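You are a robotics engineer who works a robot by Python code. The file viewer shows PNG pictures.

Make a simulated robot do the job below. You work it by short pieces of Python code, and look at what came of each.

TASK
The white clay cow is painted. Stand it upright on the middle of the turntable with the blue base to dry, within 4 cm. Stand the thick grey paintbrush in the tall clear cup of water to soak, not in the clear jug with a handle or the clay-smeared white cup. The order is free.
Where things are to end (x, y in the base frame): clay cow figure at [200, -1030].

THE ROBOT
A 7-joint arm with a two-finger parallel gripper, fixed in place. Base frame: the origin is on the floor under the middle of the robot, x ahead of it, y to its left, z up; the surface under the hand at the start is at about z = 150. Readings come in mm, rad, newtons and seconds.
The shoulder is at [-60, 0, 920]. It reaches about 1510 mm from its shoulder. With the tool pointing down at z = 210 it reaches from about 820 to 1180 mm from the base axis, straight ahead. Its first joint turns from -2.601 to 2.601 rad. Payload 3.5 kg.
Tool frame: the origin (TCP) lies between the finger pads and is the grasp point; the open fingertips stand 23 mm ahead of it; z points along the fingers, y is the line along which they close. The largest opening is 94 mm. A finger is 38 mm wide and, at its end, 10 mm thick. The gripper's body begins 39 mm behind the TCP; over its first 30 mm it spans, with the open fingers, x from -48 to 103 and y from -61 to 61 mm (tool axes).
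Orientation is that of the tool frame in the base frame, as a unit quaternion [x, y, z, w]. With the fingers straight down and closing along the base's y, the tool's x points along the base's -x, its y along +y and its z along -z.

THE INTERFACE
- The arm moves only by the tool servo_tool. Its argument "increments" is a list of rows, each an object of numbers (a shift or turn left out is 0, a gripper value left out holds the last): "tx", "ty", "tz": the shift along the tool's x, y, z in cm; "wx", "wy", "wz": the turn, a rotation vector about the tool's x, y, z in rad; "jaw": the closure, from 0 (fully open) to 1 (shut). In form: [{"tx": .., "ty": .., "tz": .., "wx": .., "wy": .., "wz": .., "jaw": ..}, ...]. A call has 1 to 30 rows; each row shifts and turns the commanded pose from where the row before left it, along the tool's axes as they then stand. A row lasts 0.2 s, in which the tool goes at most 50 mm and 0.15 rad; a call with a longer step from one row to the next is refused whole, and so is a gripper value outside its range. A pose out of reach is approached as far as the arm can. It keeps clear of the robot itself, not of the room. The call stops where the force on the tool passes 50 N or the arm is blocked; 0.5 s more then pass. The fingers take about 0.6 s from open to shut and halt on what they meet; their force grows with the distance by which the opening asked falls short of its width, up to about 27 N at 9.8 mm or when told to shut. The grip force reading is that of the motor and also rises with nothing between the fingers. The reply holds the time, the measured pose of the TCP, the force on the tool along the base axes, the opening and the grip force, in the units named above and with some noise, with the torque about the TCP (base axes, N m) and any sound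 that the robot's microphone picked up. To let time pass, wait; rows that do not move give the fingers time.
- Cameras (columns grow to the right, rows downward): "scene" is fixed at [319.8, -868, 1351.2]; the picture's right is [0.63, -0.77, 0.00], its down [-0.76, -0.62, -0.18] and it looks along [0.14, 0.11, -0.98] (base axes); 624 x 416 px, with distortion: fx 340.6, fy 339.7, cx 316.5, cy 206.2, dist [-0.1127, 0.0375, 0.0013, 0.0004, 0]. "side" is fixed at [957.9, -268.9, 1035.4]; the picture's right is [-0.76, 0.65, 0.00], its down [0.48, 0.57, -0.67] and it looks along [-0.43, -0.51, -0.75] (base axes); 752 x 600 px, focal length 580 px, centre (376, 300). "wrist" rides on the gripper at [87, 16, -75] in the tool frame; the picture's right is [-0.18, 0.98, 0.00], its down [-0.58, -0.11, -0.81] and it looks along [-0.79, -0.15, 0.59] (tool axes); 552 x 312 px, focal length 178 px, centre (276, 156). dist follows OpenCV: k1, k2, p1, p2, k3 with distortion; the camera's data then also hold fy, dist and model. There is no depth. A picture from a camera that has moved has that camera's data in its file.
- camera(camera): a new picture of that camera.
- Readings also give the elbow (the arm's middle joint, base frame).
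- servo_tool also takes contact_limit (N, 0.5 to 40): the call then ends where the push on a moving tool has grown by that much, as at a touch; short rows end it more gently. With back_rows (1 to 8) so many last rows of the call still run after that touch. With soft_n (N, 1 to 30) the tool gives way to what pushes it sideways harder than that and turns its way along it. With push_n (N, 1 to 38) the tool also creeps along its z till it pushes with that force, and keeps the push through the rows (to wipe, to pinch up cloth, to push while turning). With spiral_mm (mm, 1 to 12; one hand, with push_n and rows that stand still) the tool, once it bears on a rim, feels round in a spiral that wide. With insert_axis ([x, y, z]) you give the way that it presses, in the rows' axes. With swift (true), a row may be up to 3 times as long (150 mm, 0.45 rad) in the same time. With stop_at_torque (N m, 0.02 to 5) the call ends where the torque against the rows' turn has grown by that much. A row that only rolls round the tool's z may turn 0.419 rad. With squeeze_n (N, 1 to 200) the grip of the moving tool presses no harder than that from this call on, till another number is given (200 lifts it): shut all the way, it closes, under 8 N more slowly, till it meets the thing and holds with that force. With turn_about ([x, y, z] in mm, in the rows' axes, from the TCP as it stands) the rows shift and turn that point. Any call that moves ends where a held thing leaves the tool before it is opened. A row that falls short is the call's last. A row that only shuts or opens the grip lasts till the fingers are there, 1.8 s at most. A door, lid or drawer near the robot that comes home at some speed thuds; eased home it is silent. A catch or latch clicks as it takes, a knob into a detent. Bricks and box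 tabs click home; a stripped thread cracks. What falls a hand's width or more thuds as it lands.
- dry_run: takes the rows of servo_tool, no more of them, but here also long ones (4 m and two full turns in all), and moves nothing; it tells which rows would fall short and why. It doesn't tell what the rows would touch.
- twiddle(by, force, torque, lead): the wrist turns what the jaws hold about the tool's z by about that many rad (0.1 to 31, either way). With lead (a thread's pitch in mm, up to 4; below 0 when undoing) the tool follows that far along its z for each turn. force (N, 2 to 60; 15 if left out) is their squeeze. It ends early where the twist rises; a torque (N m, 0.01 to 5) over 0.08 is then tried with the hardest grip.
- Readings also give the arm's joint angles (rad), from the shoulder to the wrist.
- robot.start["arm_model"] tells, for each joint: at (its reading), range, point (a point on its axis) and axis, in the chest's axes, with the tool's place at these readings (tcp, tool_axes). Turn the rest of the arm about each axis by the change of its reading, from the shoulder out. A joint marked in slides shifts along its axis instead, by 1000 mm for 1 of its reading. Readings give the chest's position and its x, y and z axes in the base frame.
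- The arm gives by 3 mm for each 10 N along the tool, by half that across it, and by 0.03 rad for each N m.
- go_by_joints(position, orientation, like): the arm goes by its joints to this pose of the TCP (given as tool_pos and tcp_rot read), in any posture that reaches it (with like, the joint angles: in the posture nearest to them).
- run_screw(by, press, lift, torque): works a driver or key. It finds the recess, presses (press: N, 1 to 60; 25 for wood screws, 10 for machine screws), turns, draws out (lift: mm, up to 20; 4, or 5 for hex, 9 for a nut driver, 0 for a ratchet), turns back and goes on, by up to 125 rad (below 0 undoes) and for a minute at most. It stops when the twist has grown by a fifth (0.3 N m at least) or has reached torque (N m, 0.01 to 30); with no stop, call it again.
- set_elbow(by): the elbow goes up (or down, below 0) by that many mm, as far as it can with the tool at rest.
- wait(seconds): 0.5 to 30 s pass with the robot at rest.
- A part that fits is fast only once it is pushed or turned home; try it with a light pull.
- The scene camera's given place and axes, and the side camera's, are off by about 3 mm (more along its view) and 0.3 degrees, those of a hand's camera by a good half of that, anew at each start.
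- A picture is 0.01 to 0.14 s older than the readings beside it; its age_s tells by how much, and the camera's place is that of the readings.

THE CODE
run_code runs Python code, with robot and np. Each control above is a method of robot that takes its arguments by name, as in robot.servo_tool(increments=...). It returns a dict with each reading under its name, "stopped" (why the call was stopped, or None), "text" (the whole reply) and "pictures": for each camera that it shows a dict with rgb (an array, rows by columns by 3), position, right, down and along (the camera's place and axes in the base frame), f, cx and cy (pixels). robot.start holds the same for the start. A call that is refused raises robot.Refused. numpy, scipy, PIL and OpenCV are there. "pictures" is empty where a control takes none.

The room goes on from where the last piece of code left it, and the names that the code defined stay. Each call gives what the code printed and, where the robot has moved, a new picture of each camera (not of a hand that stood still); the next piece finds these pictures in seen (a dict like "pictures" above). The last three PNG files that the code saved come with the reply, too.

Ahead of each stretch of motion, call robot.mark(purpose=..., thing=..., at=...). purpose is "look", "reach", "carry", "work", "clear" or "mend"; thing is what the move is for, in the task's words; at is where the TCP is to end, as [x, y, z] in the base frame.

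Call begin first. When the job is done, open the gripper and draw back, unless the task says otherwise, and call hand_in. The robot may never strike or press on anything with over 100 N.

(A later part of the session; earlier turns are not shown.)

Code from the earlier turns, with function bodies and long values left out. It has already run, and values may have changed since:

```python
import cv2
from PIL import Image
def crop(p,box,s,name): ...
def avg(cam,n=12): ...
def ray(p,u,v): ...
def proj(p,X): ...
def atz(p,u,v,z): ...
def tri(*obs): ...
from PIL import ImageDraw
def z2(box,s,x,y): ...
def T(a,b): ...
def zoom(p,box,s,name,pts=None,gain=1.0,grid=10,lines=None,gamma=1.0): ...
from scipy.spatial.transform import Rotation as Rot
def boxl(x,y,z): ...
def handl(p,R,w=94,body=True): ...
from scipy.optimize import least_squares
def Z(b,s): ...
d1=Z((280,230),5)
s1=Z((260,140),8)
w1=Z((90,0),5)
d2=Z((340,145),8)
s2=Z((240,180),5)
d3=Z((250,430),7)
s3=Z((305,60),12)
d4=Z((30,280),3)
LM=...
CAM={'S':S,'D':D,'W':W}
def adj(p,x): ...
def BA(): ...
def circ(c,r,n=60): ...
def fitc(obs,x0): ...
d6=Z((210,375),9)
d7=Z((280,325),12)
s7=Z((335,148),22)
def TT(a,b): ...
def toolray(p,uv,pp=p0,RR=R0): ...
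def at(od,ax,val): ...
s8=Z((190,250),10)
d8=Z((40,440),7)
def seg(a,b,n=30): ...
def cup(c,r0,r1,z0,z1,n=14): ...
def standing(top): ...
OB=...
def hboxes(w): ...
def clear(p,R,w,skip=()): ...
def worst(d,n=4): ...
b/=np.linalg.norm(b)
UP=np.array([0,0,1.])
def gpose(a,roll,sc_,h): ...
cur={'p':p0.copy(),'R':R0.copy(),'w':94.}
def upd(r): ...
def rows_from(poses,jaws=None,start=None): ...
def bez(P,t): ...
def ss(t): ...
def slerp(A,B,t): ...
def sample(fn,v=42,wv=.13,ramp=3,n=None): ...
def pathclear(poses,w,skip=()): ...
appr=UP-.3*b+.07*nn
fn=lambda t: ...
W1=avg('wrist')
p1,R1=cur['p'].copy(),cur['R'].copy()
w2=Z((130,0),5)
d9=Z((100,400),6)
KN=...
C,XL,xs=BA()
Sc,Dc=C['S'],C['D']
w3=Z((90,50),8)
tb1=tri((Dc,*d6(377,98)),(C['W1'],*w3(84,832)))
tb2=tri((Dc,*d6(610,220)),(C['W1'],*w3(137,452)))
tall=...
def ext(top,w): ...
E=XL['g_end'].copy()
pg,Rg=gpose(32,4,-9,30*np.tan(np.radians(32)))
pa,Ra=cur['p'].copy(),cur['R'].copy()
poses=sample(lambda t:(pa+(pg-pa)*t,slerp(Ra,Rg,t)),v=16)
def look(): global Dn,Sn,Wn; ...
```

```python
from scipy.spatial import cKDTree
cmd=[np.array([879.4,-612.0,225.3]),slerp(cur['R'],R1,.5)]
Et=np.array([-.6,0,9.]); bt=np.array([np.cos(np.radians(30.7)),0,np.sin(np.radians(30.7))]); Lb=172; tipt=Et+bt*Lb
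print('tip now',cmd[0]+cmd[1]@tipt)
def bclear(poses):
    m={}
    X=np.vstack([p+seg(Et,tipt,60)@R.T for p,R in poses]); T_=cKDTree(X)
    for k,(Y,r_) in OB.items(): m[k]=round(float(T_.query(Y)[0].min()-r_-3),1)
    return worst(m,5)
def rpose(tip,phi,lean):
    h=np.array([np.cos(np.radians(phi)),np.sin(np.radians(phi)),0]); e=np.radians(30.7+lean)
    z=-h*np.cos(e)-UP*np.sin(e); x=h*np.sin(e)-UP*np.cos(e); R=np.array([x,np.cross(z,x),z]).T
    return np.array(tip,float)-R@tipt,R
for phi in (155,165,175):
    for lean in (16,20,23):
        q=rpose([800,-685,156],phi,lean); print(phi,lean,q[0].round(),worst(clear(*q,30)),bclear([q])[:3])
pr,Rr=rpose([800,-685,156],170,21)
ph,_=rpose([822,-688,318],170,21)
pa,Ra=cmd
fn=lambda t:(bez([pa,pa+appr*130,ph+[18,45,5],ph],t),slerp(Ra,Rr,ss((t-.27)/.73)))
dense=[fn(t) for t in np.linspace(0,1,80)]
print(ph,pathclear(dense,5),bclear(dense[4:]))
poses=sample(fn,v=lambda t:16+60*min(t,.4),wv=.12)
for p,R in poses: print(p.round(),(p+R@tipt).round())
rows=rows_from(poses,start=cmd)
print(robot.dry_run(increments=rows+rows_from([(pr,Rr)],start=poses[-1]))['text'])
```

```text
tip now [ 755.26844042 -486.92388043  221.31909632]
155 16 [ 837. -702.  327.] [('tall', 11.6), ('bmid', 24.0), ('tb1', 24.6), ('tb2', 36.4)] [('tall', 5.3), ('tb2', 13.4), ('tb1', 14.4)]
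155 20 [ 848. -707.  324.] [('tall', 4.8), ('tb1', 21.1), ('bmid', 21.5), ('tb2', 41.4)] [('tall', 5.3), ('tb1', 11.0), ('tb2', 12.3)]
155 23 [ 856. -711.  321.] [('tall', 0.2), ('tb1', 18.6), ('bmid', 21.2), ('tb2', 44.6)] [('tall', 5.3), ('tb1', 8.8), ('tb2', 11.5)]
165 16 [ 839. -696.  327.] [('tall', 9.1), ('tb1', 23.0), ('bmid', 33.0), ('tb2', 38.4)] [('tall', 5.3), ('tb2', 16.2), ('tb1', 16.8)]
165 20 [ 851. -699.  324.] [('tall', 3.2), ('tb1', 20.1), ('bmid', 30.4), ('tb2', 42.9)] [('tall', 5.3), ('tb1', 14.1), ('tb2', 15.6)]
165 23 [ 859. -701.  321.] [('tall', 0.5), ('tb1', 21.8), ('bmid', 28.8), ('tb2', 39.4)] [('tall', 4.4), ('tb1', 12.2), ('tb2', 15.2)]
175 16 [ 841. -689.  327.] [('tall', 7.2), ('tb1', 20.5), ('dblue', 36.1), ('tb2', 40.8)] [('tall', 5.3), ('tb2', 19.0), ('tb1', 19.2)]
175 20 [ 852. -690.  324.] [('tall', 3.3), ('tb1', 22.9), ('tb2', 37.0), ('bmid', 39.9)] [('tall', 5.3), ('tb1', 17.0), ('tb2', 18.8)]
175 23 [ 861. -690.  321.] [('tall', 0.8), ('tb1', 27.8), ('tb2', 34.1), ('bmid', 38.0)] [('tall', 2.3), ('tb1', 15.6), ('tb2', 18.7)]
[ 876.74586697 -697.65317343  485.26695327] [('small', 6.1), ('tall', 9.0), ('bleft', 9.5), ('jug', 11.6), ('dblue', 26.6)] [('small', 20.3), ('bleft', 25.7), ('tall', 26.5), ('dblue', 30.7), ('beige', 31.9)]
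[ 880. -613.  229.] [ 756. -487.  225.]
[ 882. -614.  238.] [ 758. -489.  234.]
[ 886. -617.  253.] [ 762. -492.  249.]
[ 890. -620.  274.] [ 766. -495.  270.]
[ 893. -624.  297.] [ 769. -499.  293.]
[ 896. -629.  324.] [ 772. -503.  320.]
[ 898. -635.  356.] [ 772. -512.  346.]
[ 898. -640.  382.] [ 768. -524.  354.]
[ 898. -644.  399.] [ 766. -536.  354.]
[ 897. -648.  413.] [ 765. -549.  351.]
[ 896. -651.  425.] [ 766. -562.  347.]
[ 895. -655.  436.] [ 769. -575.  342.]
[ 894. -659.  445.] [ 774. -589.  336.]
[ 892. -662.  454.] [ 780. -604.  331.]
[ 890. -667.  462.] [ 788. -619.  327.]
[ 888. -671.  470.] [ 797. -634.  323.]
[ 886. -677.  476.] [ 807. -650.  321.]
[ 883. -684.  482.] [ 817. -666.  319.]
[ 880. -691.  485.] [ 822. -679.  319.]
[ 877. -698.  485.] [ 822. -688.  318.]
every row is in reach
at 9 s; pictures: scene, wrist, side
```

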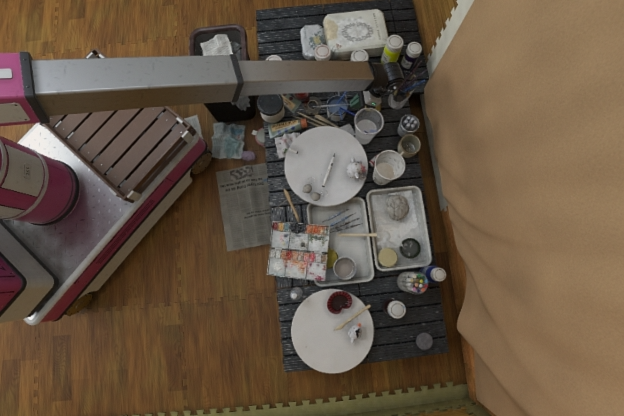

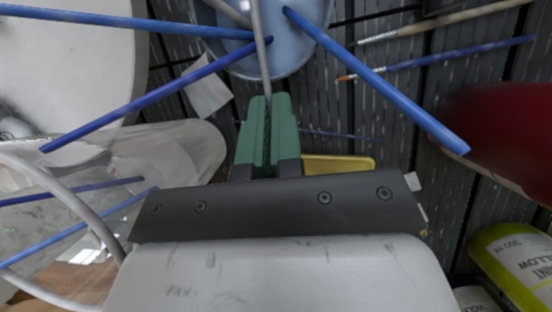

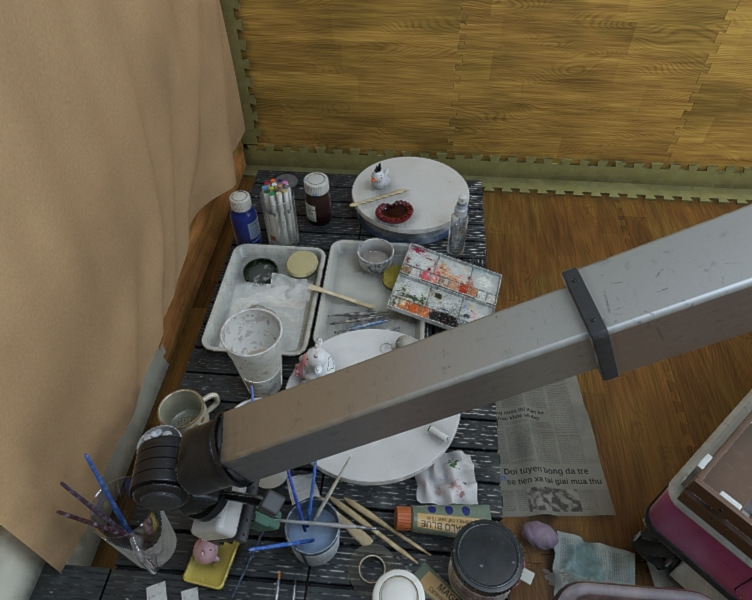

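```python
pr,Rr=rpose([800,-686,156],170,17)
ph,_=rpose([820,-688,316],170,17)
fn=lambda t:(bez([pa,pa+appr*130,ph+[24,45,3],ph],t),slerp(Ra,Rr,ss((t-.27)/.73)))
dense=[fn(t) for t in np.linspace(0,1,80)]
print(ph,pathclear(dense,5),bclear(dense[4:]))
poses=sample(fn,v=lambda t:16+60*min(t,.4),wv=.125)
def run(poses,jaws=None,**k):
    global cmd
    r=upd(robot.servo_tool(increments=rows_from(poses,jaws,start=cmd),**k))
    cmd=list(poses[-1]) if r['stopped'] is None else [cur['p'].copy(),cur['R'].copy()]
    print('stopped',r['stopped'],'err',(cur['p']-poses[-1][0]).round(1),Rot.from_matrix(cur['R'].T@poses[-1][1]).as_rotvec().round(3)); return r
robot.mark(purpose='carry',thing='thick grey paintbrush',at=pr.round().tolist())
r=run(poses)
look(); W3=Wn
bp=cur['p']+np.array([Et+bt*s for s in(0,40,80,120,159,172)])@cur['R'].T
zoom(Dn,(170,310,350,500),6,'a.png',gamma=.8,pts=bp)
zoom(Sn,(330,60,430,160),10,'b.png',gamma=.7,pts=bp)
zoom(Wn,(100,0,400,190),4,'c.png',gamma=.8,pts=bp)
```

```text
[ 863.12181838 -695.60354004  486.73729037] [('small', 6.1), ('tall', 9.0), ('bleft', 9.5), ('jug', 11.6), ('dblue', 26.6)] [('small', 20.3), ('tall', 22.5), ('bleft', 25.7), ('dblue', 29.1), ('beige', 31.8)]
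clock: 14.4
tool_pos: [863.5, -694.3, 486.6]
tcp_rot: [0.078, 0.929, -0.032, 0.361]
contact_force: [0.4, 0.5, 0.8]
moment: [0.0, -0.03, -0.02]
grip_width: 2.7
grip_force: 16.6
joint angles: [0.695, 1.29, 0.283, 0.272, 0.552, -0.695, -0.846]
elbow: [675.3, -613.4, 642.2]
joints allow a turn about the tool's z of: [3.84, -2.094]
chest position: [-60.7, -0.7, 919.8]
chest axes: [[1.0, 0.0, 0.0002], [0.0, 1.0, 0.0009], [-0.0002, -0.0009, 1.0]]
stopped None err [ 0.4  1.3 -0.1] [0.002 0.003 0.006]
wrist std 5.240729 None
side std 0.53726393 None
scene std 0.53766 None
at 14 s; pictures: scene, wrist, side, a.png, b.png, c.png
```

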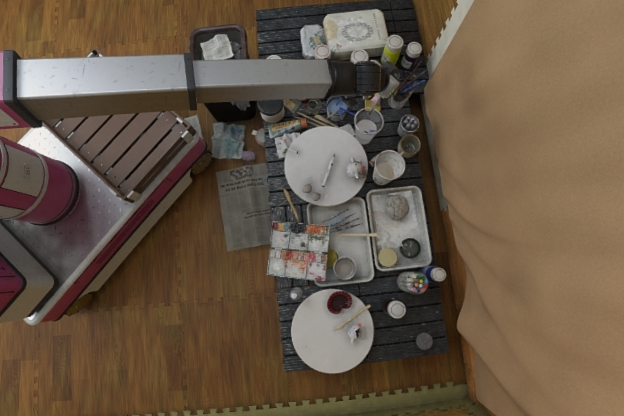

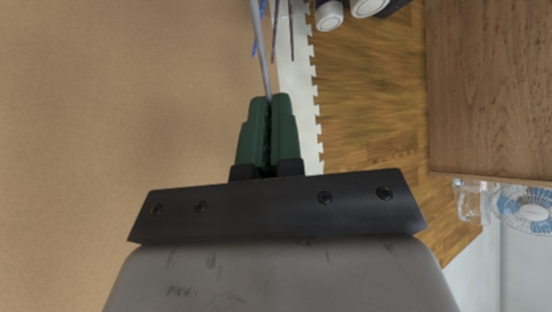

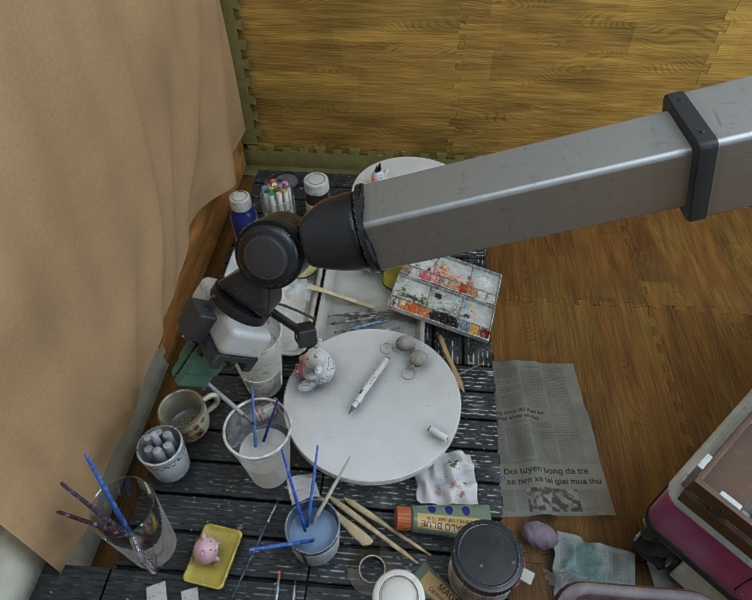

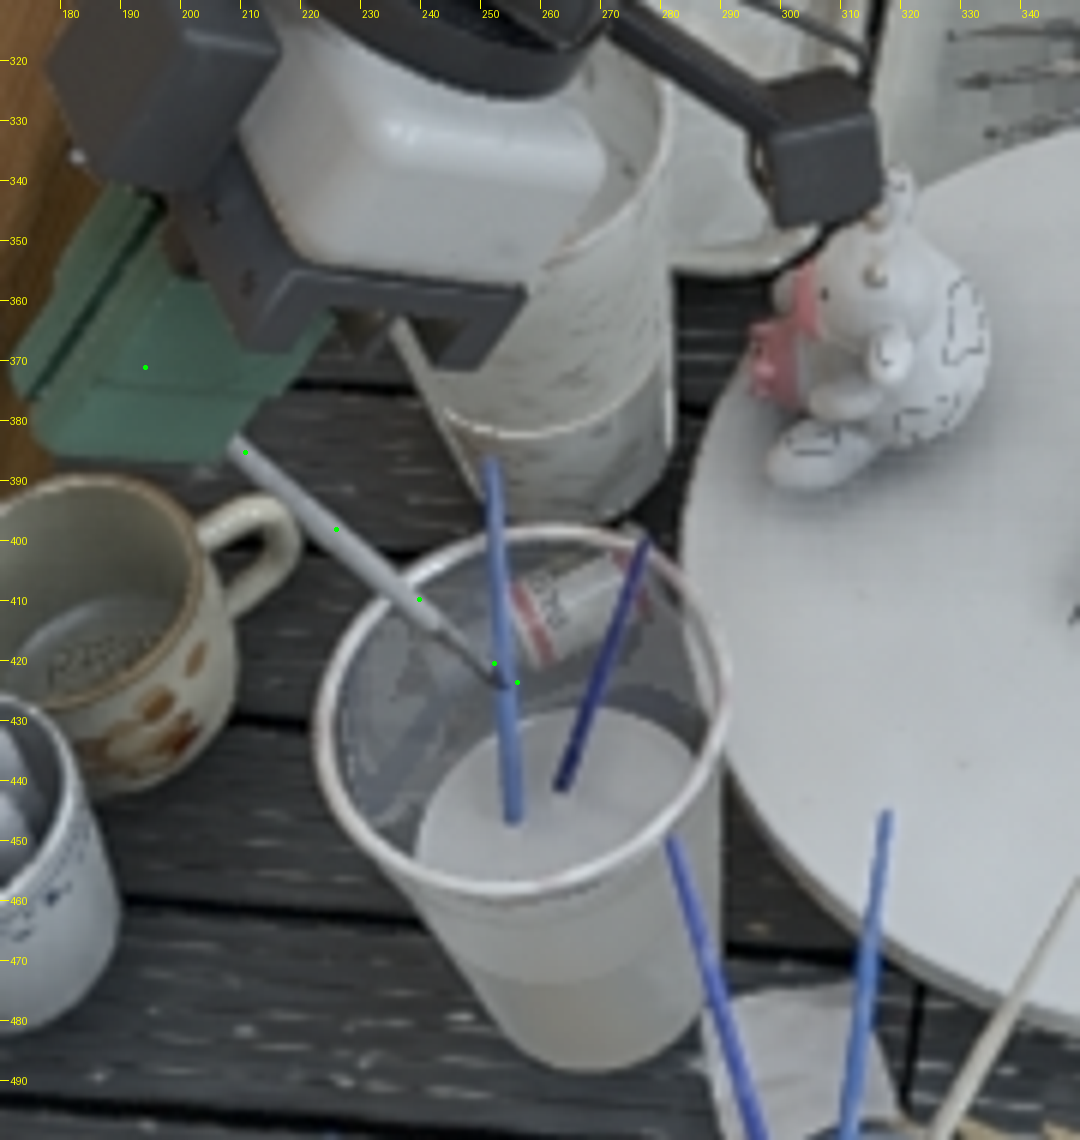

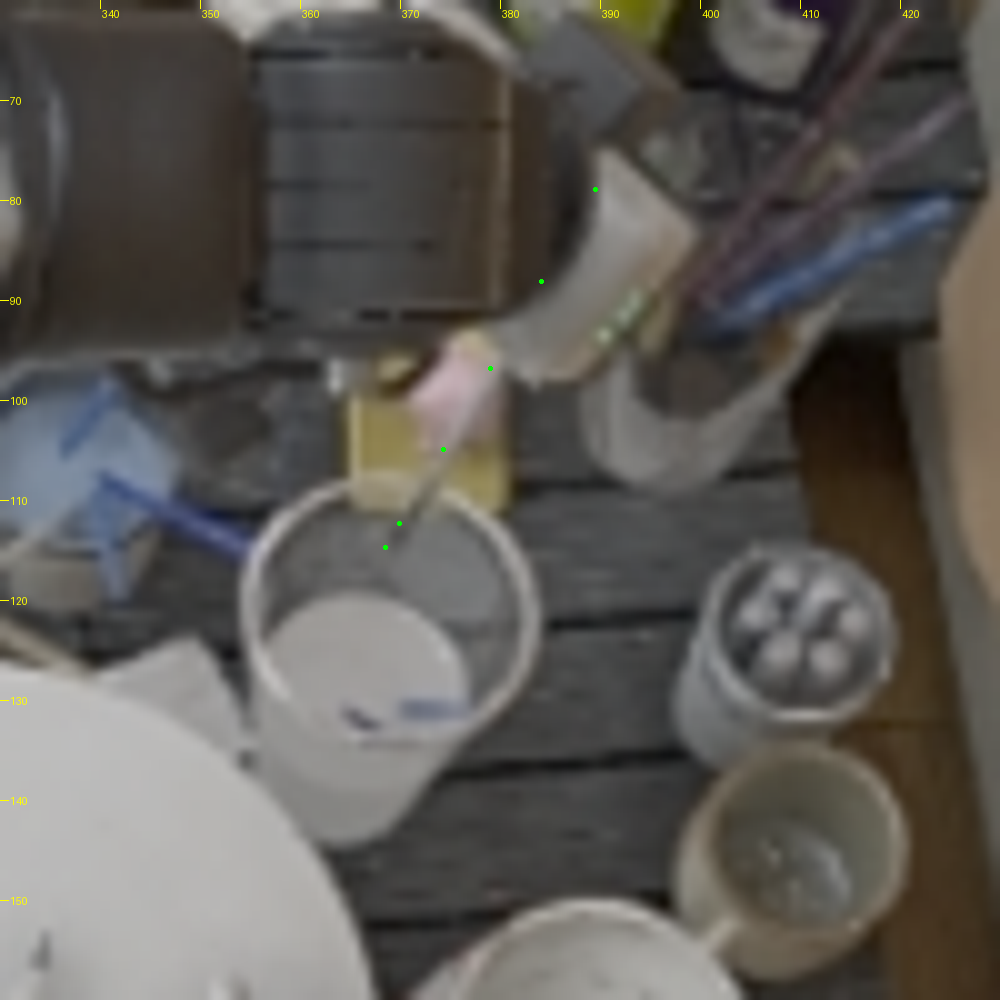

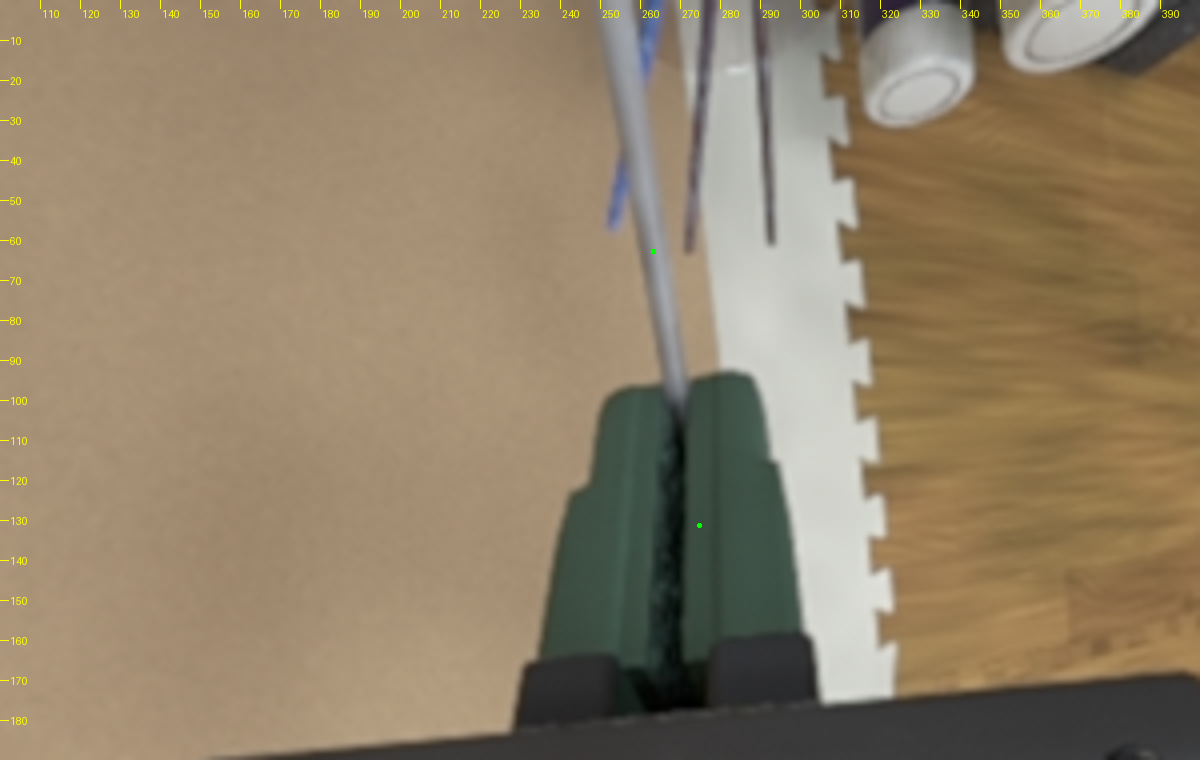

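```python
rb=[np.linalg.norm(atz(Dc,*d6(525,1022),151)[:2]-tall[0][:2]),np.linalg.norm(atz(Sc,*s3(712,1014),151)[:2]-tall[0][:2])]; print('base radius',rb)
assert min(rb)>26
pr,_=rpose([800,-688,157],170,17)
pa=cmd[0].copy()
fn=lambda t:(pa+(pr-pa)*t,Rr)
dense=[fn(t) for t in np.linspace(0,1,50)]; print(pathclear(dense,5),bclear(dense))
poses=sample(fn,v=lambda t:26 if t<.75 else 13)
r=run(poses)
look()
bp=cur['p']+np.array([Et+bt*s for s in(0,40,80,120,159,172)])@cur['R'].T
zoom(Dn,(170,330,350,510),6,'a.png',gamma=.8,pts=bp)
zoom(Wn,(100,0,400,190),4,'c.png',gamma=.8,pts=bp)
```

```text
base radius [np.float64(30.992171602843346), np.float64(32.3014956223932)]
[('tall', 14.6), ('tb1', 20.4), ('bmid', 39.2), ('tb2', 42.3), ('dblue', 47.3)] [('tall', 7.1), ('tb2', 14.6), ('tb1', 14.8), ('tt1', 29.7), ('dblue', 33.8)]
clock: 16.9
tool_pos: [843.5, -694.1, 328.1]
tcp_rot: [0.078, 0.929, -0.032, 0.361]
contact_force: [-0.7, -0.1, -0.5]
moment: [-0.02, 0.03, 0.01]
grip_width: 2.7
grip_force: 17.0
joint angles: [0.707, 1.15, 0.304, 0.293, 0.667, -0.588, -0.995]
elbow: [661.2, -614.8, 496.9]
joints allow a turn about the tool's z of: [4.014, -1.92]
chest position: [-60.7, -0.7, 919.8]
chest axes: [[1.0, 0.0, 0.0002], [0.0, 1.0, 0.0009], [-0.0002, -0.0009, 1.0]]
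stopped None err [0.4 1.5 0.4] [0.002 0.003 0.006]
wrist std 2.7948406 None
side std 0.5383608 None
scene std 0.5375801 None
at 17 s; pictures: scene, wrist, side, a.png, c.png
```

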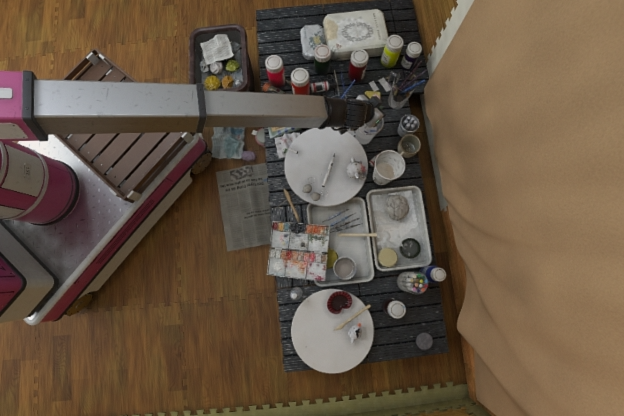

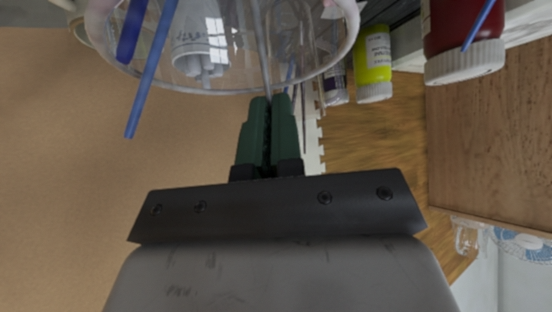

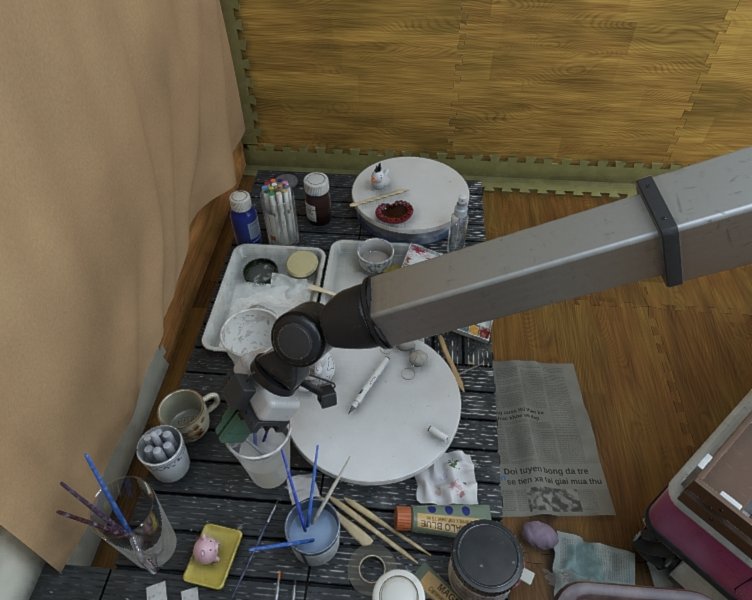

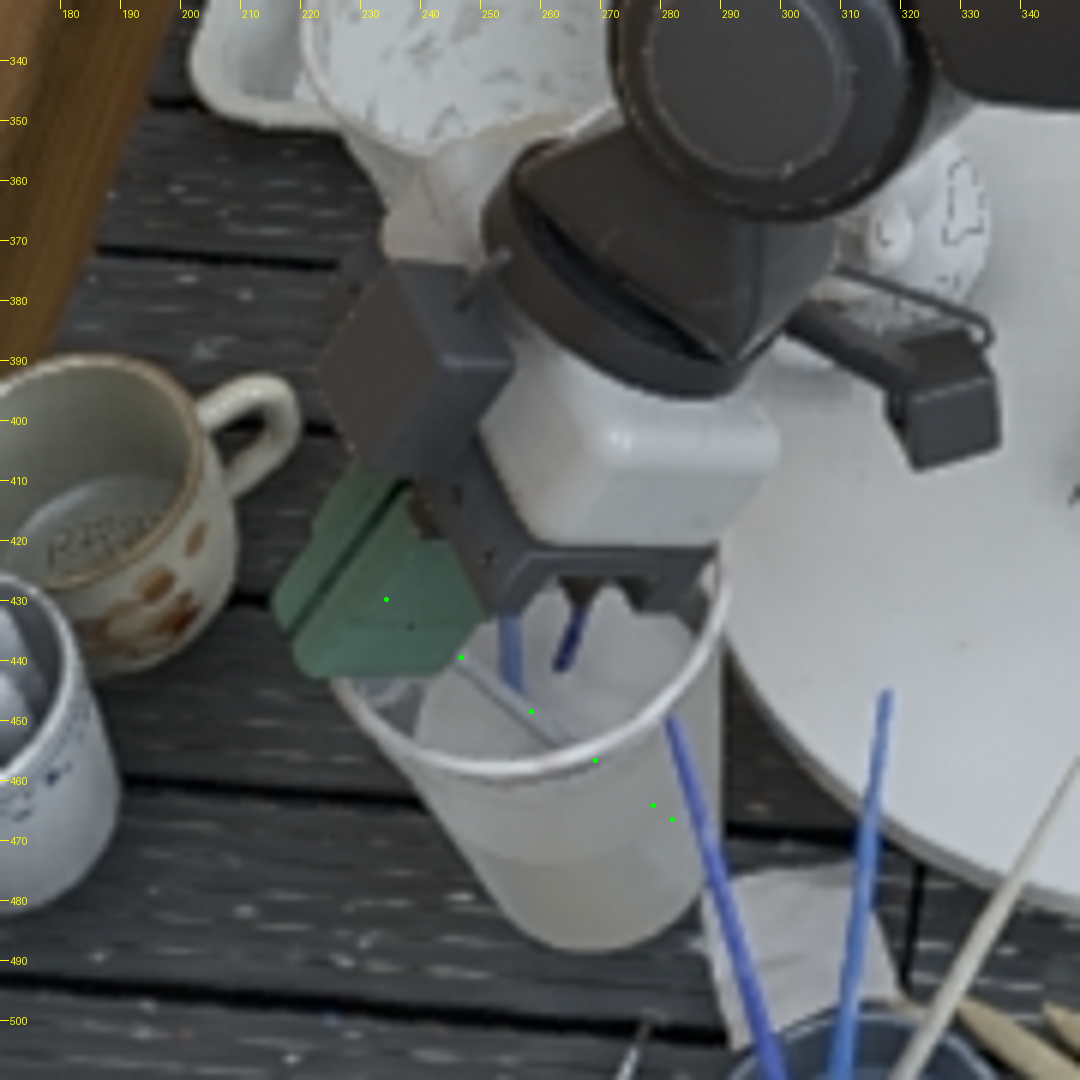

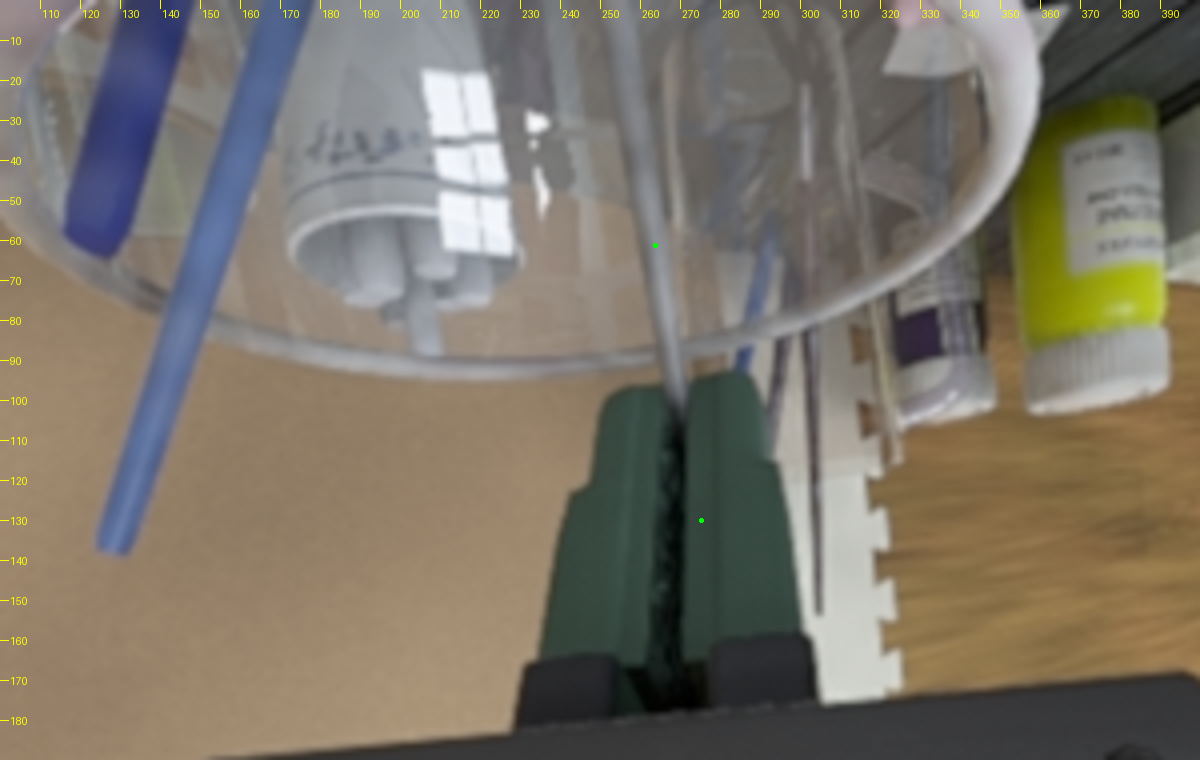

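```python
w4=Z((10,40),10); Wq=C['W1']
def fits(obs,x0):
    Rs=[ray(p,*uv) for p,L in obs for uv in L]
    o=least_squares(lambda x:[np.linalg.norm(np.cross(x[:3]-o_,d))-x[3] for o_,d in Rs],x0); return o.x.round(1),o.fun.round(1)
head=fits([(Dc,[d7(*q) for q in[(325,330),(360,283),(405,262),(510,300),(545,380),(530,460),(400,505)]]),(Wq,[w4(*q) for q in[(200,370),(250,290),(340,258),(265,515),(370,565),(480,585)]])],[668,-762,258,17]);print('head',head)
body=fits([(Dc,[d7(*q) for q in[(560,335),(620,390),(660,480),(650,580),(590,670),(500,712)]]),(Wq,[w4(*q) for q in[(430,230),(520,185),(640,170),(780,195),(900,275),(975,370)]]),(Sc,[s7(*q) for q in[(255,470),(290,370),(280,580),(350,650)]])],[664,-758,224,24]);print('body',body)
print('horn near',tri((Dc,*d7(430,352)),(Wq,*w4(240,402))))
print('horn far',tri((Dc,*d7(437,238)),(Wq,*w4(115,438))))
print('eye',tri((Dc,*d7(329,408)),(Wq,*w4(495,535))))
en=tri((Dc,*d7(461,535)),(Wq,*w4(530,325)),(Sc,*s7(385,265)));print('ear near',en)
ef=tri((Dc,*d7(477,205)),(Sc,*s7(482,605)));print('ear far',ef)
sn=tri((Dc,*d7(268,415)),(Wq,*w4(600,636)));print('snout front',sn)
ud=tri((Dc,*d7(185,535)),(Wq,*w4(885,715)),(Sc,*s7(680,470)));print('udder front',ud)
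l=en[0]-ef[0]; l[2]=0; l/=np.linalg.norm(l); fw=np.cross(l,UP); print(l,fw)
hc=head[0][:3]
for nme,X in(('body',body[0][:3]),('en',en[0]),('ef',ef[0]),('snout',sn[0]),('udder',ud[0])): print(nme,np.round([(X-hc)@fw,(X-hc)@l,X[2]],1))
tt1=fitc([(Dc,[d1(*q) for q in [(20,850),(470,494),(906,880),(760,600)]]+[d3(850,362)]),(Sc,[s1(*q) for q in [(196,215),(530,528),(864,200)]]+[s3(260,792)]),(Wq,[w4(65,0),w4(170,150),w4(275,265),w2(350,100),w2(335,250),w3(400,522),w3(600,440)])],[600,-660,206,130]);print('tt1',tt1)
tt2=fitc([(Dc,[d2(*q) for q in [(96,370),(200,200),(560,94),(900,200),(1035,380),(850,625),(590,682),(250,595)]]),(Sc,[s2(*q) for q in [(256,755),(460,543),(669,755),(462,968)]]),(C['W'],[w1(*q) for q in[(68,0),(130,130),(300,295),(540,373),(690,290),(738,120)]])],[200,-1030,206,130]);print('tt2',tt2)
white=fitc([(Dc,[d4(*q) for q in [(573,165),(600,112),(675,85),(735,103),(756,145),(725,203),(650,230),(595,212)]]),(Sc,[Z((240,0),5)(*q) for q in [(678,815),(750,751),(826,825),(755,897)]])],[680,-840,290,46]);print('white',white)
zoom(Dc,(280,325,360,405),12,'a.png',pts=np.array([hc,body[0][:3],sn[0],ud[0],hc-fw*head[0][3],en[0],ef[0]]))
```

```text
head (array([ 669.5, -761. ,  261.1,   16.6]), array([-0.3,  0.6,  0.9, -0.5, -0.9,  0.3, -0.3, -0.9,  0. ,  1.3,  0.2,
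       -0.2, -0.2]))
body (array([ 666.9, -759.9,  230.3,   27.5]), array([ 0.4, -0.2, -0.2, -0.2,  0.4,  0.5, -0.4, -0.7, -0.1,  0.9, -0.3,
       -1.2, -0.2,  0.9, -0.1,  0.7]))
horn near (array([ 672.6, -754.6,  278.9]), [0.2, 0.2])
horn far (array([ 661.1, -767.7,  280.5]), [0.4, 0.4])
eye (array([ 683.5, -764.1,  265.5]), [0.1, 0.1])
ear near (array([ 681.2, -737.4,  262.8]), [0.2, 1.3, 1.5])
ear far (array([ 646.8, -780.4,  263.6]), [0.0, 0.0])
snout front (array([ 688.1, -774.4,  258.1]), [0.8, 0.8])
udder front (array([ 695.5, -787.1,  227.4]), [3.3, 2.6, 1.3])
[0.62469505 0.78086881 0.        ] [ 0.78086881 -0.62469505  0.        ]
body [ -2.7  -0.8 230.3]
en [ -5.6  25.7 262.8]
ef [ -5.6 -29.3 263.6]
snout [ 22.9   1.2 258.1]
udder [ 36.6  -4.1 227.4]
tt1 (array([ 627. , -669. ,  206.8,  146.5]), np.float64(1.9))
tt2 (array([  205.5, -1034.4,   207. ,   134.1]), np.float64(3.6))
white (array([ 733.1, -844.9,  300.2,   49.2]), np.float64(1.5))
at 17 s; pictures: a.png
```

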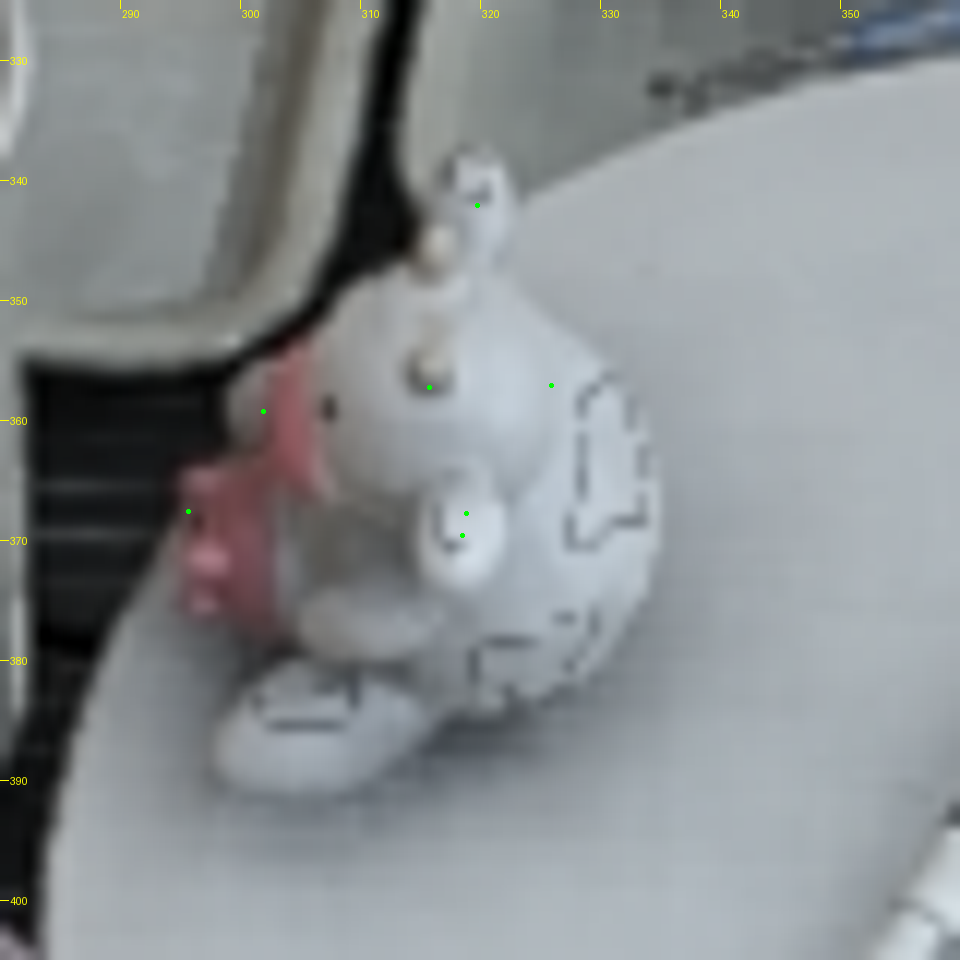

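```python
bc=body[0][:3]
def loc(X): return np.round([(X-bc)@fw,(X-bc)@l,X[2]],1)
for nme,a,c in(('arm root',(430,607),(745,385)),('arm tip',(315,622),(905,510)),('arm mid',(372,618),(830,450)),('foot mark',(300,700),(1005,510)),('udder mid',(240,550),(905,640)),('teat',(210,560),(920,665)),('ear mark',(452,530),(475,308)),('ear tip',(460,565),(575,330))):
    X,e=tri((Dc,*d7(*a)),(Wq,*w4(*c))); print(nme,loc(X),e)
print('ear tips',loc(atz(Sc,*s7(385,215),263)),loc(atz(Sc,*s7(492,668),263)),loc(atz(Dc,*d7(475,150),266)))
def ell(c,r,yaw=0,n=26):
    u,v=np.meshgrid(np.linspace(0,2*np.pi,2*n),np.linspace(-np.pi/2,np.pi/2,n)); X=np.stack([np.cos(u)*np.cos(v),np.sin(u)*np.cos(v),np.sin(v)],-1).reshape(-1,3)*r
    X=X@Rot.from_euler('z',yaw,degrees=True).as_matrix().T+c
    return np.r_[bc[:2],0]+X@np.array([fw,l,UP])
cow={'body':ell([0,0,230.3],[27.5]*3),'head':ell([2.7,0,261],[16.6,18,16.6]),'snout':ell([18,0,256],[7.5,11,8]),'udder':ell([28,0,227],[10,13,12])}
for s_,nm in((1,'L'),(-1,'R')):
    cow['ear'+nm]=ell([-3,26*s_,263],[6,11,6]); cow['arm'+nm]=ell([13,24*s_,236],[11,5.5,6],-15*s_); cow['foot'+nm]=ell([21,29*s_,215],[16,10,8],20*s_); cow['horn'+nm]=ell([1,8.7*s_,277],[3,3,5])
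def outline(p,box,s,name,parts,gamma=.8):
    zoom(p,box,s,name,gamma=gamma); im=Image.open(name); d=ImageDraw.Draw(im)
    for X in parts.values():
        q=(proj(p,X)-box[:2])*s; h=cv2.convexHull(q.astype(np.float32))[:,0]; d.line([tuple(a) for a in np.vstack([h,h[:1]])],fill='cyan')
    im.save(name)
outline(Dc,(280,325,360,405),10,'a.png',cow); outline(Wq,(10,40,140,130),8,'b.png',cow); outline(Sc,(335,148,380,193),18,'c.png',cow)
for th in (0,30,40,45,50,55,60,70,90):
    y=fw*np.cos(np.radians(th))+l*np.sin(np.radians(th)); x=np.cross(y,-UP); o=[]
    for sg in(1,-1):
        L=[]
        for k,X in cow.items():
            m=(np.abs((X-bc)@x)<19)&(X[:,2]>223)
            if m.any():
                Y=X[m]; i=np.argmax(sg*(Y-bc)@y); L.append((round(float(sg*(Y[i]-bc)@y),1),k,round(float((Y[i]-bc)@x)),round(float(Y[i,2]))))
        o.append(sorted(L)[::-1][:3])
    print(th,o)
```

```text
arm root [  3.4  24.5 244.1] [0.6, 0.6]
arm tip [ 19.   20.3 232.7] [1.2, 1.2]
arm mid [ 11.3  23.  238.6] [0.2, 0.2]
foot mark [ 21.3  29.2 227.5] [0.8, 0.8]
udder mid [ 31.3   4.6 229. ] [0.2, 0.2]
teat [ 35.1   7.7 231.2] [0.2, 0.2]
ear mark [ -2.   30.  269.2] [0.1, 0.1]
ear tip [ -1.6  28.2 259.6] [1.1, 1.1]
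ear tips [ -2.5  34.6 263. ] [ -3.6 -38.3 263. ] [ -2.5 -36.4 266. ]
0 [[(38.0, 'udder', 0, 226), (27.4, 'body', 0, 229), (25.5, 'snout', 0, 255)], [(27.4, 'body', -2, 229), (13.8, 'head', 1, 260), (7.2, 'earR', -18, 263)]]
30 [[(35.1, 'udder', -12, 226), (31.9, 'armL', 9, 236), (27.4, 'body', -1, 229)], [(27.4, 'body', -1, 229), (21.1, 'earR', -19, 263), (14.6, 'head', -2, 260)]]
40 [[(33.1, 'armL', 5, 236), (32.8, 'udder', -15, 226), (27.4, 'body', 1, 229)], [(27.4, 'body', 1, 229), (26.1, 'earR', -18, 263), (15.1, 'head', -2, 260)]]
45 [[(33.4, 'armL', 3, 236), (31.4, 'udder', -17, 226), (27.4, 'body', -1, 229)], [(29.0, 'earR', -19, 263), (27.4, 'body', 0, 229), (15.4, 'head', -3, 260)]]
50 [[(33.5, 'armL', 1, 236), (29.8, 'udder', -19, 226), (27.4, 'body', 0, 229)], [(31.1, 'earR', -18, 263), (27.4, 'body', -1, 229), (18.8, 'armR', -19, 236)]]
55 [[(33.5, 'armL', -1, 236), (28.6, 'earL', 19, 263), (28.0, 'udder', -19, 226)], [(32.6, 'earR', -16, 263), (27.4, 'body', 1, 229), (21.3, 'armR', -19, 236)]]
60 [[(33.3, 'armL', -3, 236), (30.9, 'earL', 18, 263), (27.4, 'body', 2, 229)], [(34.0, 'earR', -14, 263), (27.4, 'body', 0, 229), (23.0, 'armR', -18, 236)]]
70 [[(33.9, 'earL', 14, 263), (32.5, 'armL', -6, 236), (27.4, 'body', 0, 229)], [(36.0, 'earR', -9, 263), (27.4, 'body', 1, 229), (25.8, 'armR', -15, 236)]]
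90 [[(37.0, 'earL', 3, 263), (30.0, 'armL', -9, 236), (27.4, 'body', 1, 229)], [(37.0, 'earR', 3, 263), (30.0, 'armR', -9, 236), (27.4, 'body', 1, 229)]]
at 17 s; pictures: a.png, b.png, c.png
```

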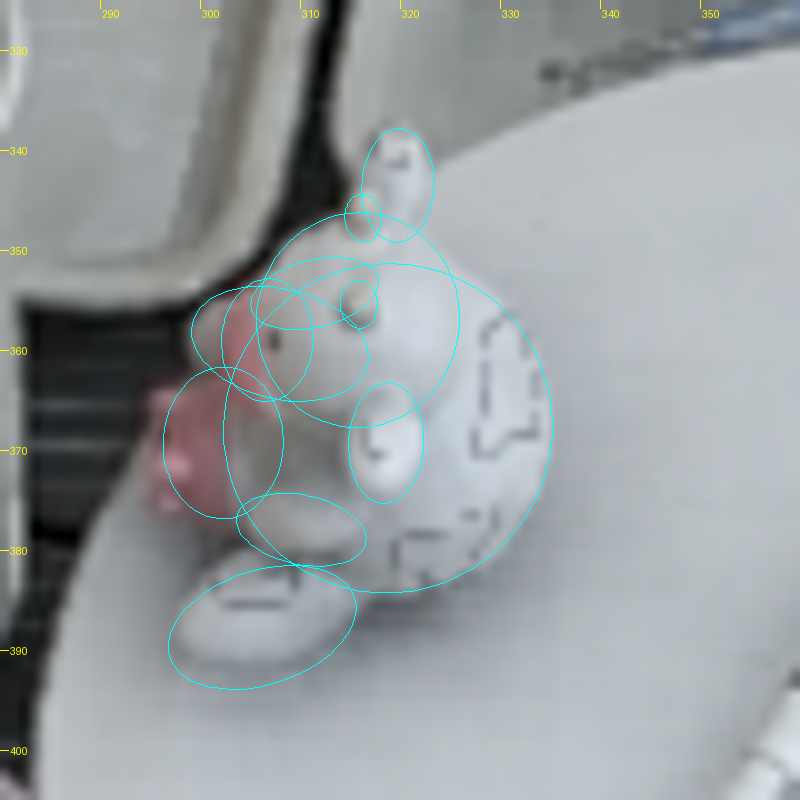

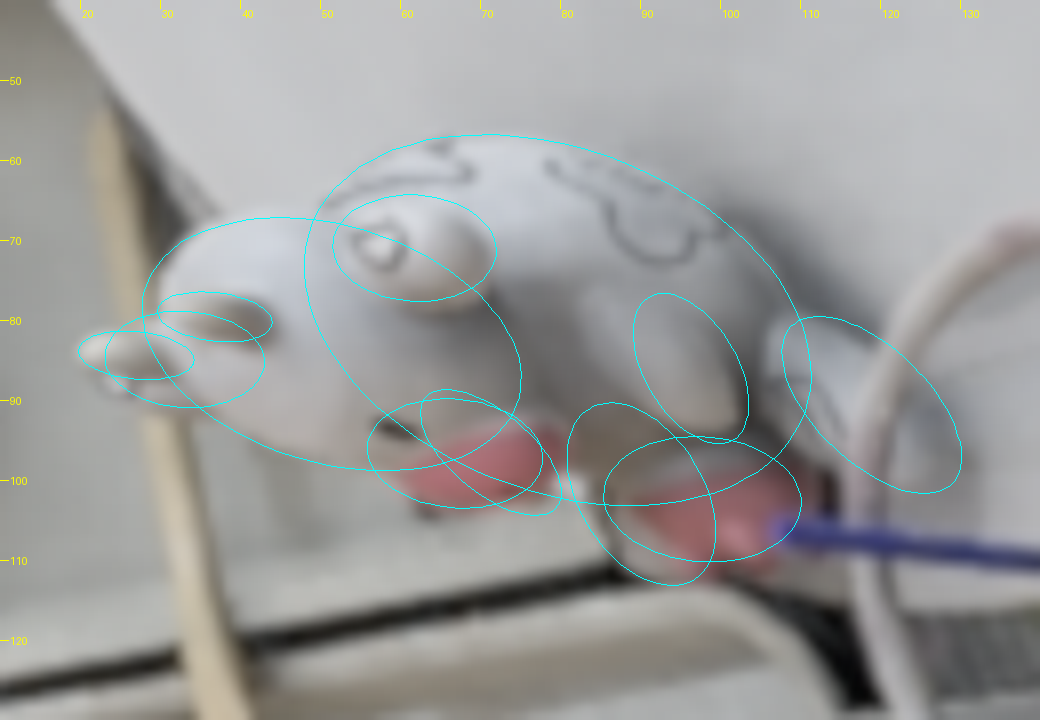

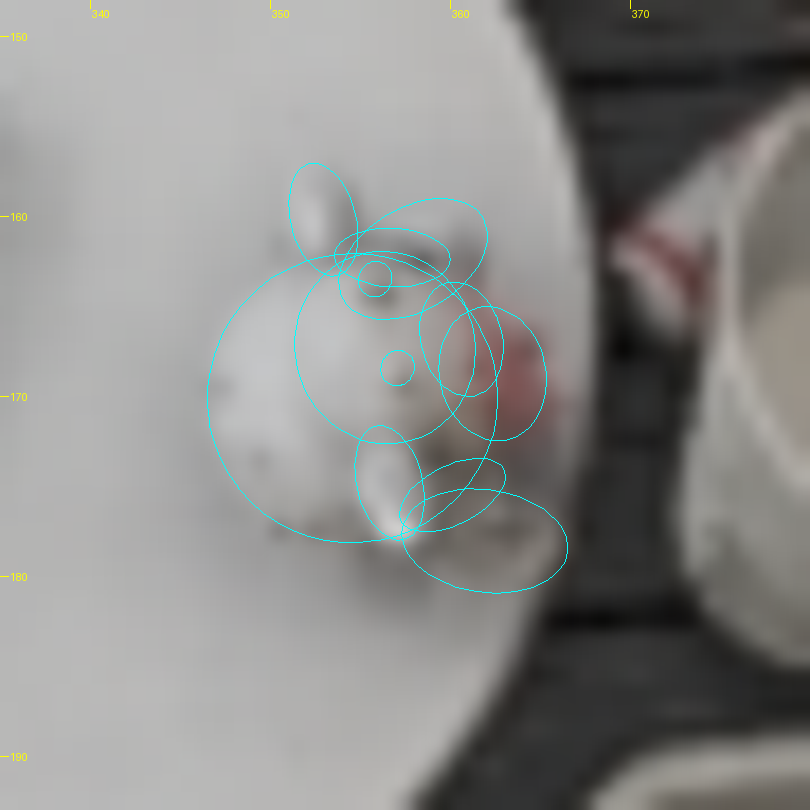

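```python
W0=C['W']
def T3(a,c,s=None):
    o=[(Dc,*d2(*a)),(W0,*w1(*c))]
    if s: o.append((Sc,*s2(*s)))
    return tri(*o)
tail=T3((380,195),(272,165),(560,812)); crest=T3((320,145),(292,257)); bhead=T3((302,255),(348,262)); bbody=T3((330,295),(345,215),(570,768)); heart=T3((437,530),(595,260),(497,612))
print(tail,crest,bhead,bbody,heart)
spray=tri((Dc,*d2(982,410)),(W0,*w1(783,110)),(Sc,*s8(1038,460)));print('spray',spray)
OB.pop('cow',None)
OB['white']=(cup(white[0],32,white[0][3],151,white[0][2],30),2)
OB['bird']=(np.array([bhead[0],bbody[0]]),22); OB['birdtail']=(np.vstack([seg(tail[0],bbody[0]),seg(crest[0],bhead[0])]),6)
OB['heart']=(cup(heart[0],30,42,207,heart[0][2]+4,3),2); OB['stick']=(seg(XL['sticktip'],XL['stickend']),4); OB['spray']=(seg(spray[0],np.r_[spray[0][:2],150]),18)
OB['grey']=(seg([795,-688,154],[875,-700,310]),4)
cowX=np.vstack(list(cow.values()))
gc=np.r_[bc[:2],229.5]+fw*6
def cpose(roll,lean,depth):
    R=np.array([-l,-fw,-UP]).T
    R=Rot.from_rotvec(-l*np.radians(lean)).as_matrix()@Rot.from_rotvec(-fw*np.radians(roll)).as_matrix()@R
    return gc-R[:,2]*(23-depth),R
def place(p,R,yaw,xy):
    Q=Rot.from_euler('z',yaw,degrees=True).as_matrix(); return np.r_[xy,0]+Q@(p-np.r_[bc[:2],0]),Q@R
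for roll in (0,10,20,25,30,35):
    for lean in (0,4,8):
        p,R=cpose(roll,lean,8); ct=(cowX-p)@R; top=ct[np.abs(ct[:,0])<27][:,2].min()
        print(roll,lean,'z',np.round([R[:,2]@fw,R[:,2]@l],2),'palm gap',round(top+39,1),worst(clear(p,R,82,('tt1',)),2),[(yw,worst(clear(*place(p,R,yw,[183,-1029]),84),1)) for yw in(-100,-125,-150)])
```

```text
(array([  217.9, -1100.2,   236.3]), [0.2, 0.2, 0.3]) (array([  243.1, -1097.6,   266.1]), [0.2, 0.2]) (array([  256.7, -1091.1,   240.4]), [1.5, 1.5]) (array([  243.7, -1092. ,   220.1]), [1.4, 2.1, 2.1]) (array([ 288.2, -994. ,  215.4]), [1.8, 2.3, 1.0])
spray (array([ 221.4, -866.6,  301.2]), [0.6, 0.8, 1.2])
0 0 z [0. 0.] palm gap 1.5 [('white', -4.9), ('tb2', 59.5)] [(-100, [('heart', 16.3)]), (-125, [('stick', 7.5)]), (-150, [('stick', 7.1)])]
0 4 z [0.07 0.  ] palm gap 1.3 [('white', -1.7), ('tb2', 61.8)] [(-100, [('heart', 16.7)]), (-125, [('stick', 4.7)]), (-150, [('stick', 3.4)])]
0 8 z [0.14 0.  ] palm gap 1.3 [('white', 1.5), ('tb2', 64.2)] [(-100, [('stick', 15.2)]), (-125, [('stick', 2.0)]), (-150, [('stick', -0.1)])]
10 0 z [ 0.   -0.17] palm gap 0.8 [('white', -2.9), ('tb2', 47.6)] [(-100, [('heart', 16.8)]), (-125, [('stick', 5.3)]), (-150, [('stick', 5.8)])]
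10 4 z [ 0.07 -0.17] palm gap 0.5 [('white', 0.1), ('tb2', 50.9)] [(-100, [('stick', 16.4)]), (-125, [('stick', 2.8)]), (-150, [('stick', 2.2)])]
10 8 z [ 0.14 -0.17] palm gap 0.6 [('white', 2.5), ('tb2', 54.2)] [(-100, [('stick', 14.9)]), (-125, [('stick', 0.2)]), (-150, [('stick', -1.3)])]
20 0 z [-0.   -0.34] palm gap 1.6 [('white', -0.2), ('tb2', 33.0)] [(-100, [('heart', 17.0)]), (-125, [('stick', 4.2)]), (-150, [('stick', 3.9)])]
20 4 z [ 0.07 -0.34] palm gap 1.4 [('white', 1.7), ('tb2', 36.2)] [(-100, [('heart', 16.8)]), (-125, [('stick', 2.1)]), (-150, [('stick', 0.5)])]
20 8 z [ 0.13 -0.34] palm gap 1.4 [('white', 3.8), ('tb2', 40.1)] [(-100, [('stick', 15.5)]), (-125, [('stick', 0.6)]), (-150, [('stick', -2.5)])]
25 0 z [-0.   -0.42] palm gap 2.6 [('white', 0.9), ('tb2', 22.2)] [(-100, [('bird', 13.1)]), (-125, [('stick', 4.3)]), (-150, [('stick', 2.8)])]
25 4 z [ 0.06 -0.42] palm gap 2.4 [('white', 2.3), ('tb2', 25.6)] [(-100, [('bird', 12.1)]), (-125, [('stick', 2.5)]), (-150, [('stick', -0.5)])]
25 8 z [ 0.13 -0.42] palm gap 2.4 [('white', 3.7), ('tb2', 30.0)] [(-100, [('bird', 11.3)]), (-125, [('stick', 1.0)]), (-150, [('stick', -2.9)])]
30 0 z [-0.  -0.5] palm gap 3.9 [('white', 1.9), ('tb2', 11.6)] [(-100, [('birdtail', 6.7)]), (-125, [('stick', 4.7)]), (-150, [('stick', 1.6)])]
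30 4 z [ 0.06 -0.5 ] palm gap 3.7 [('white', 3.4), ('tb2', 15.5)] [(-100, [('bird', 6.5)]), (-125, [('stick', 3.0)]), (-150, [('stick', -1.6)])]
30 8 z [ 0.12 -0.5 ] palm gap 3.6 [('white', 3.9), ('tb2', 20.5)] [(-100, [('bird', 5.8)]), (-125, [('stick', 1.2)]), (-150, [('stick', -3.8)])]
35 0 z [-0.   -0.57] palm gap 3.7 [('white', 3.1), ('tb2', 3.3)] [(-100, [('birdtail', -0.3)]), (-125, [('stick', 5.2)]), (-150, [('stick', 0.3)])]
35 4 z [ 0.06 -0.57] palm gap 3.2 [('white', 3.6), ('tb2', 7.5)] [(-100, [('birdtail', -0.5)]), (-125, [('stick', 3.2)]), (-150, [('stick', -2.7)])]
35 8 z [ 0.11 -0.57] palm gap 2.9 [('white', 4.1), ('tb2', 12.8)] [(-100, [('birdtail', -0.5)]), (-125, [('stick', 1.3)]), (-150, [('stick', -4.8)])]
at 17 s; pictures: none, as the robot has not moved
```

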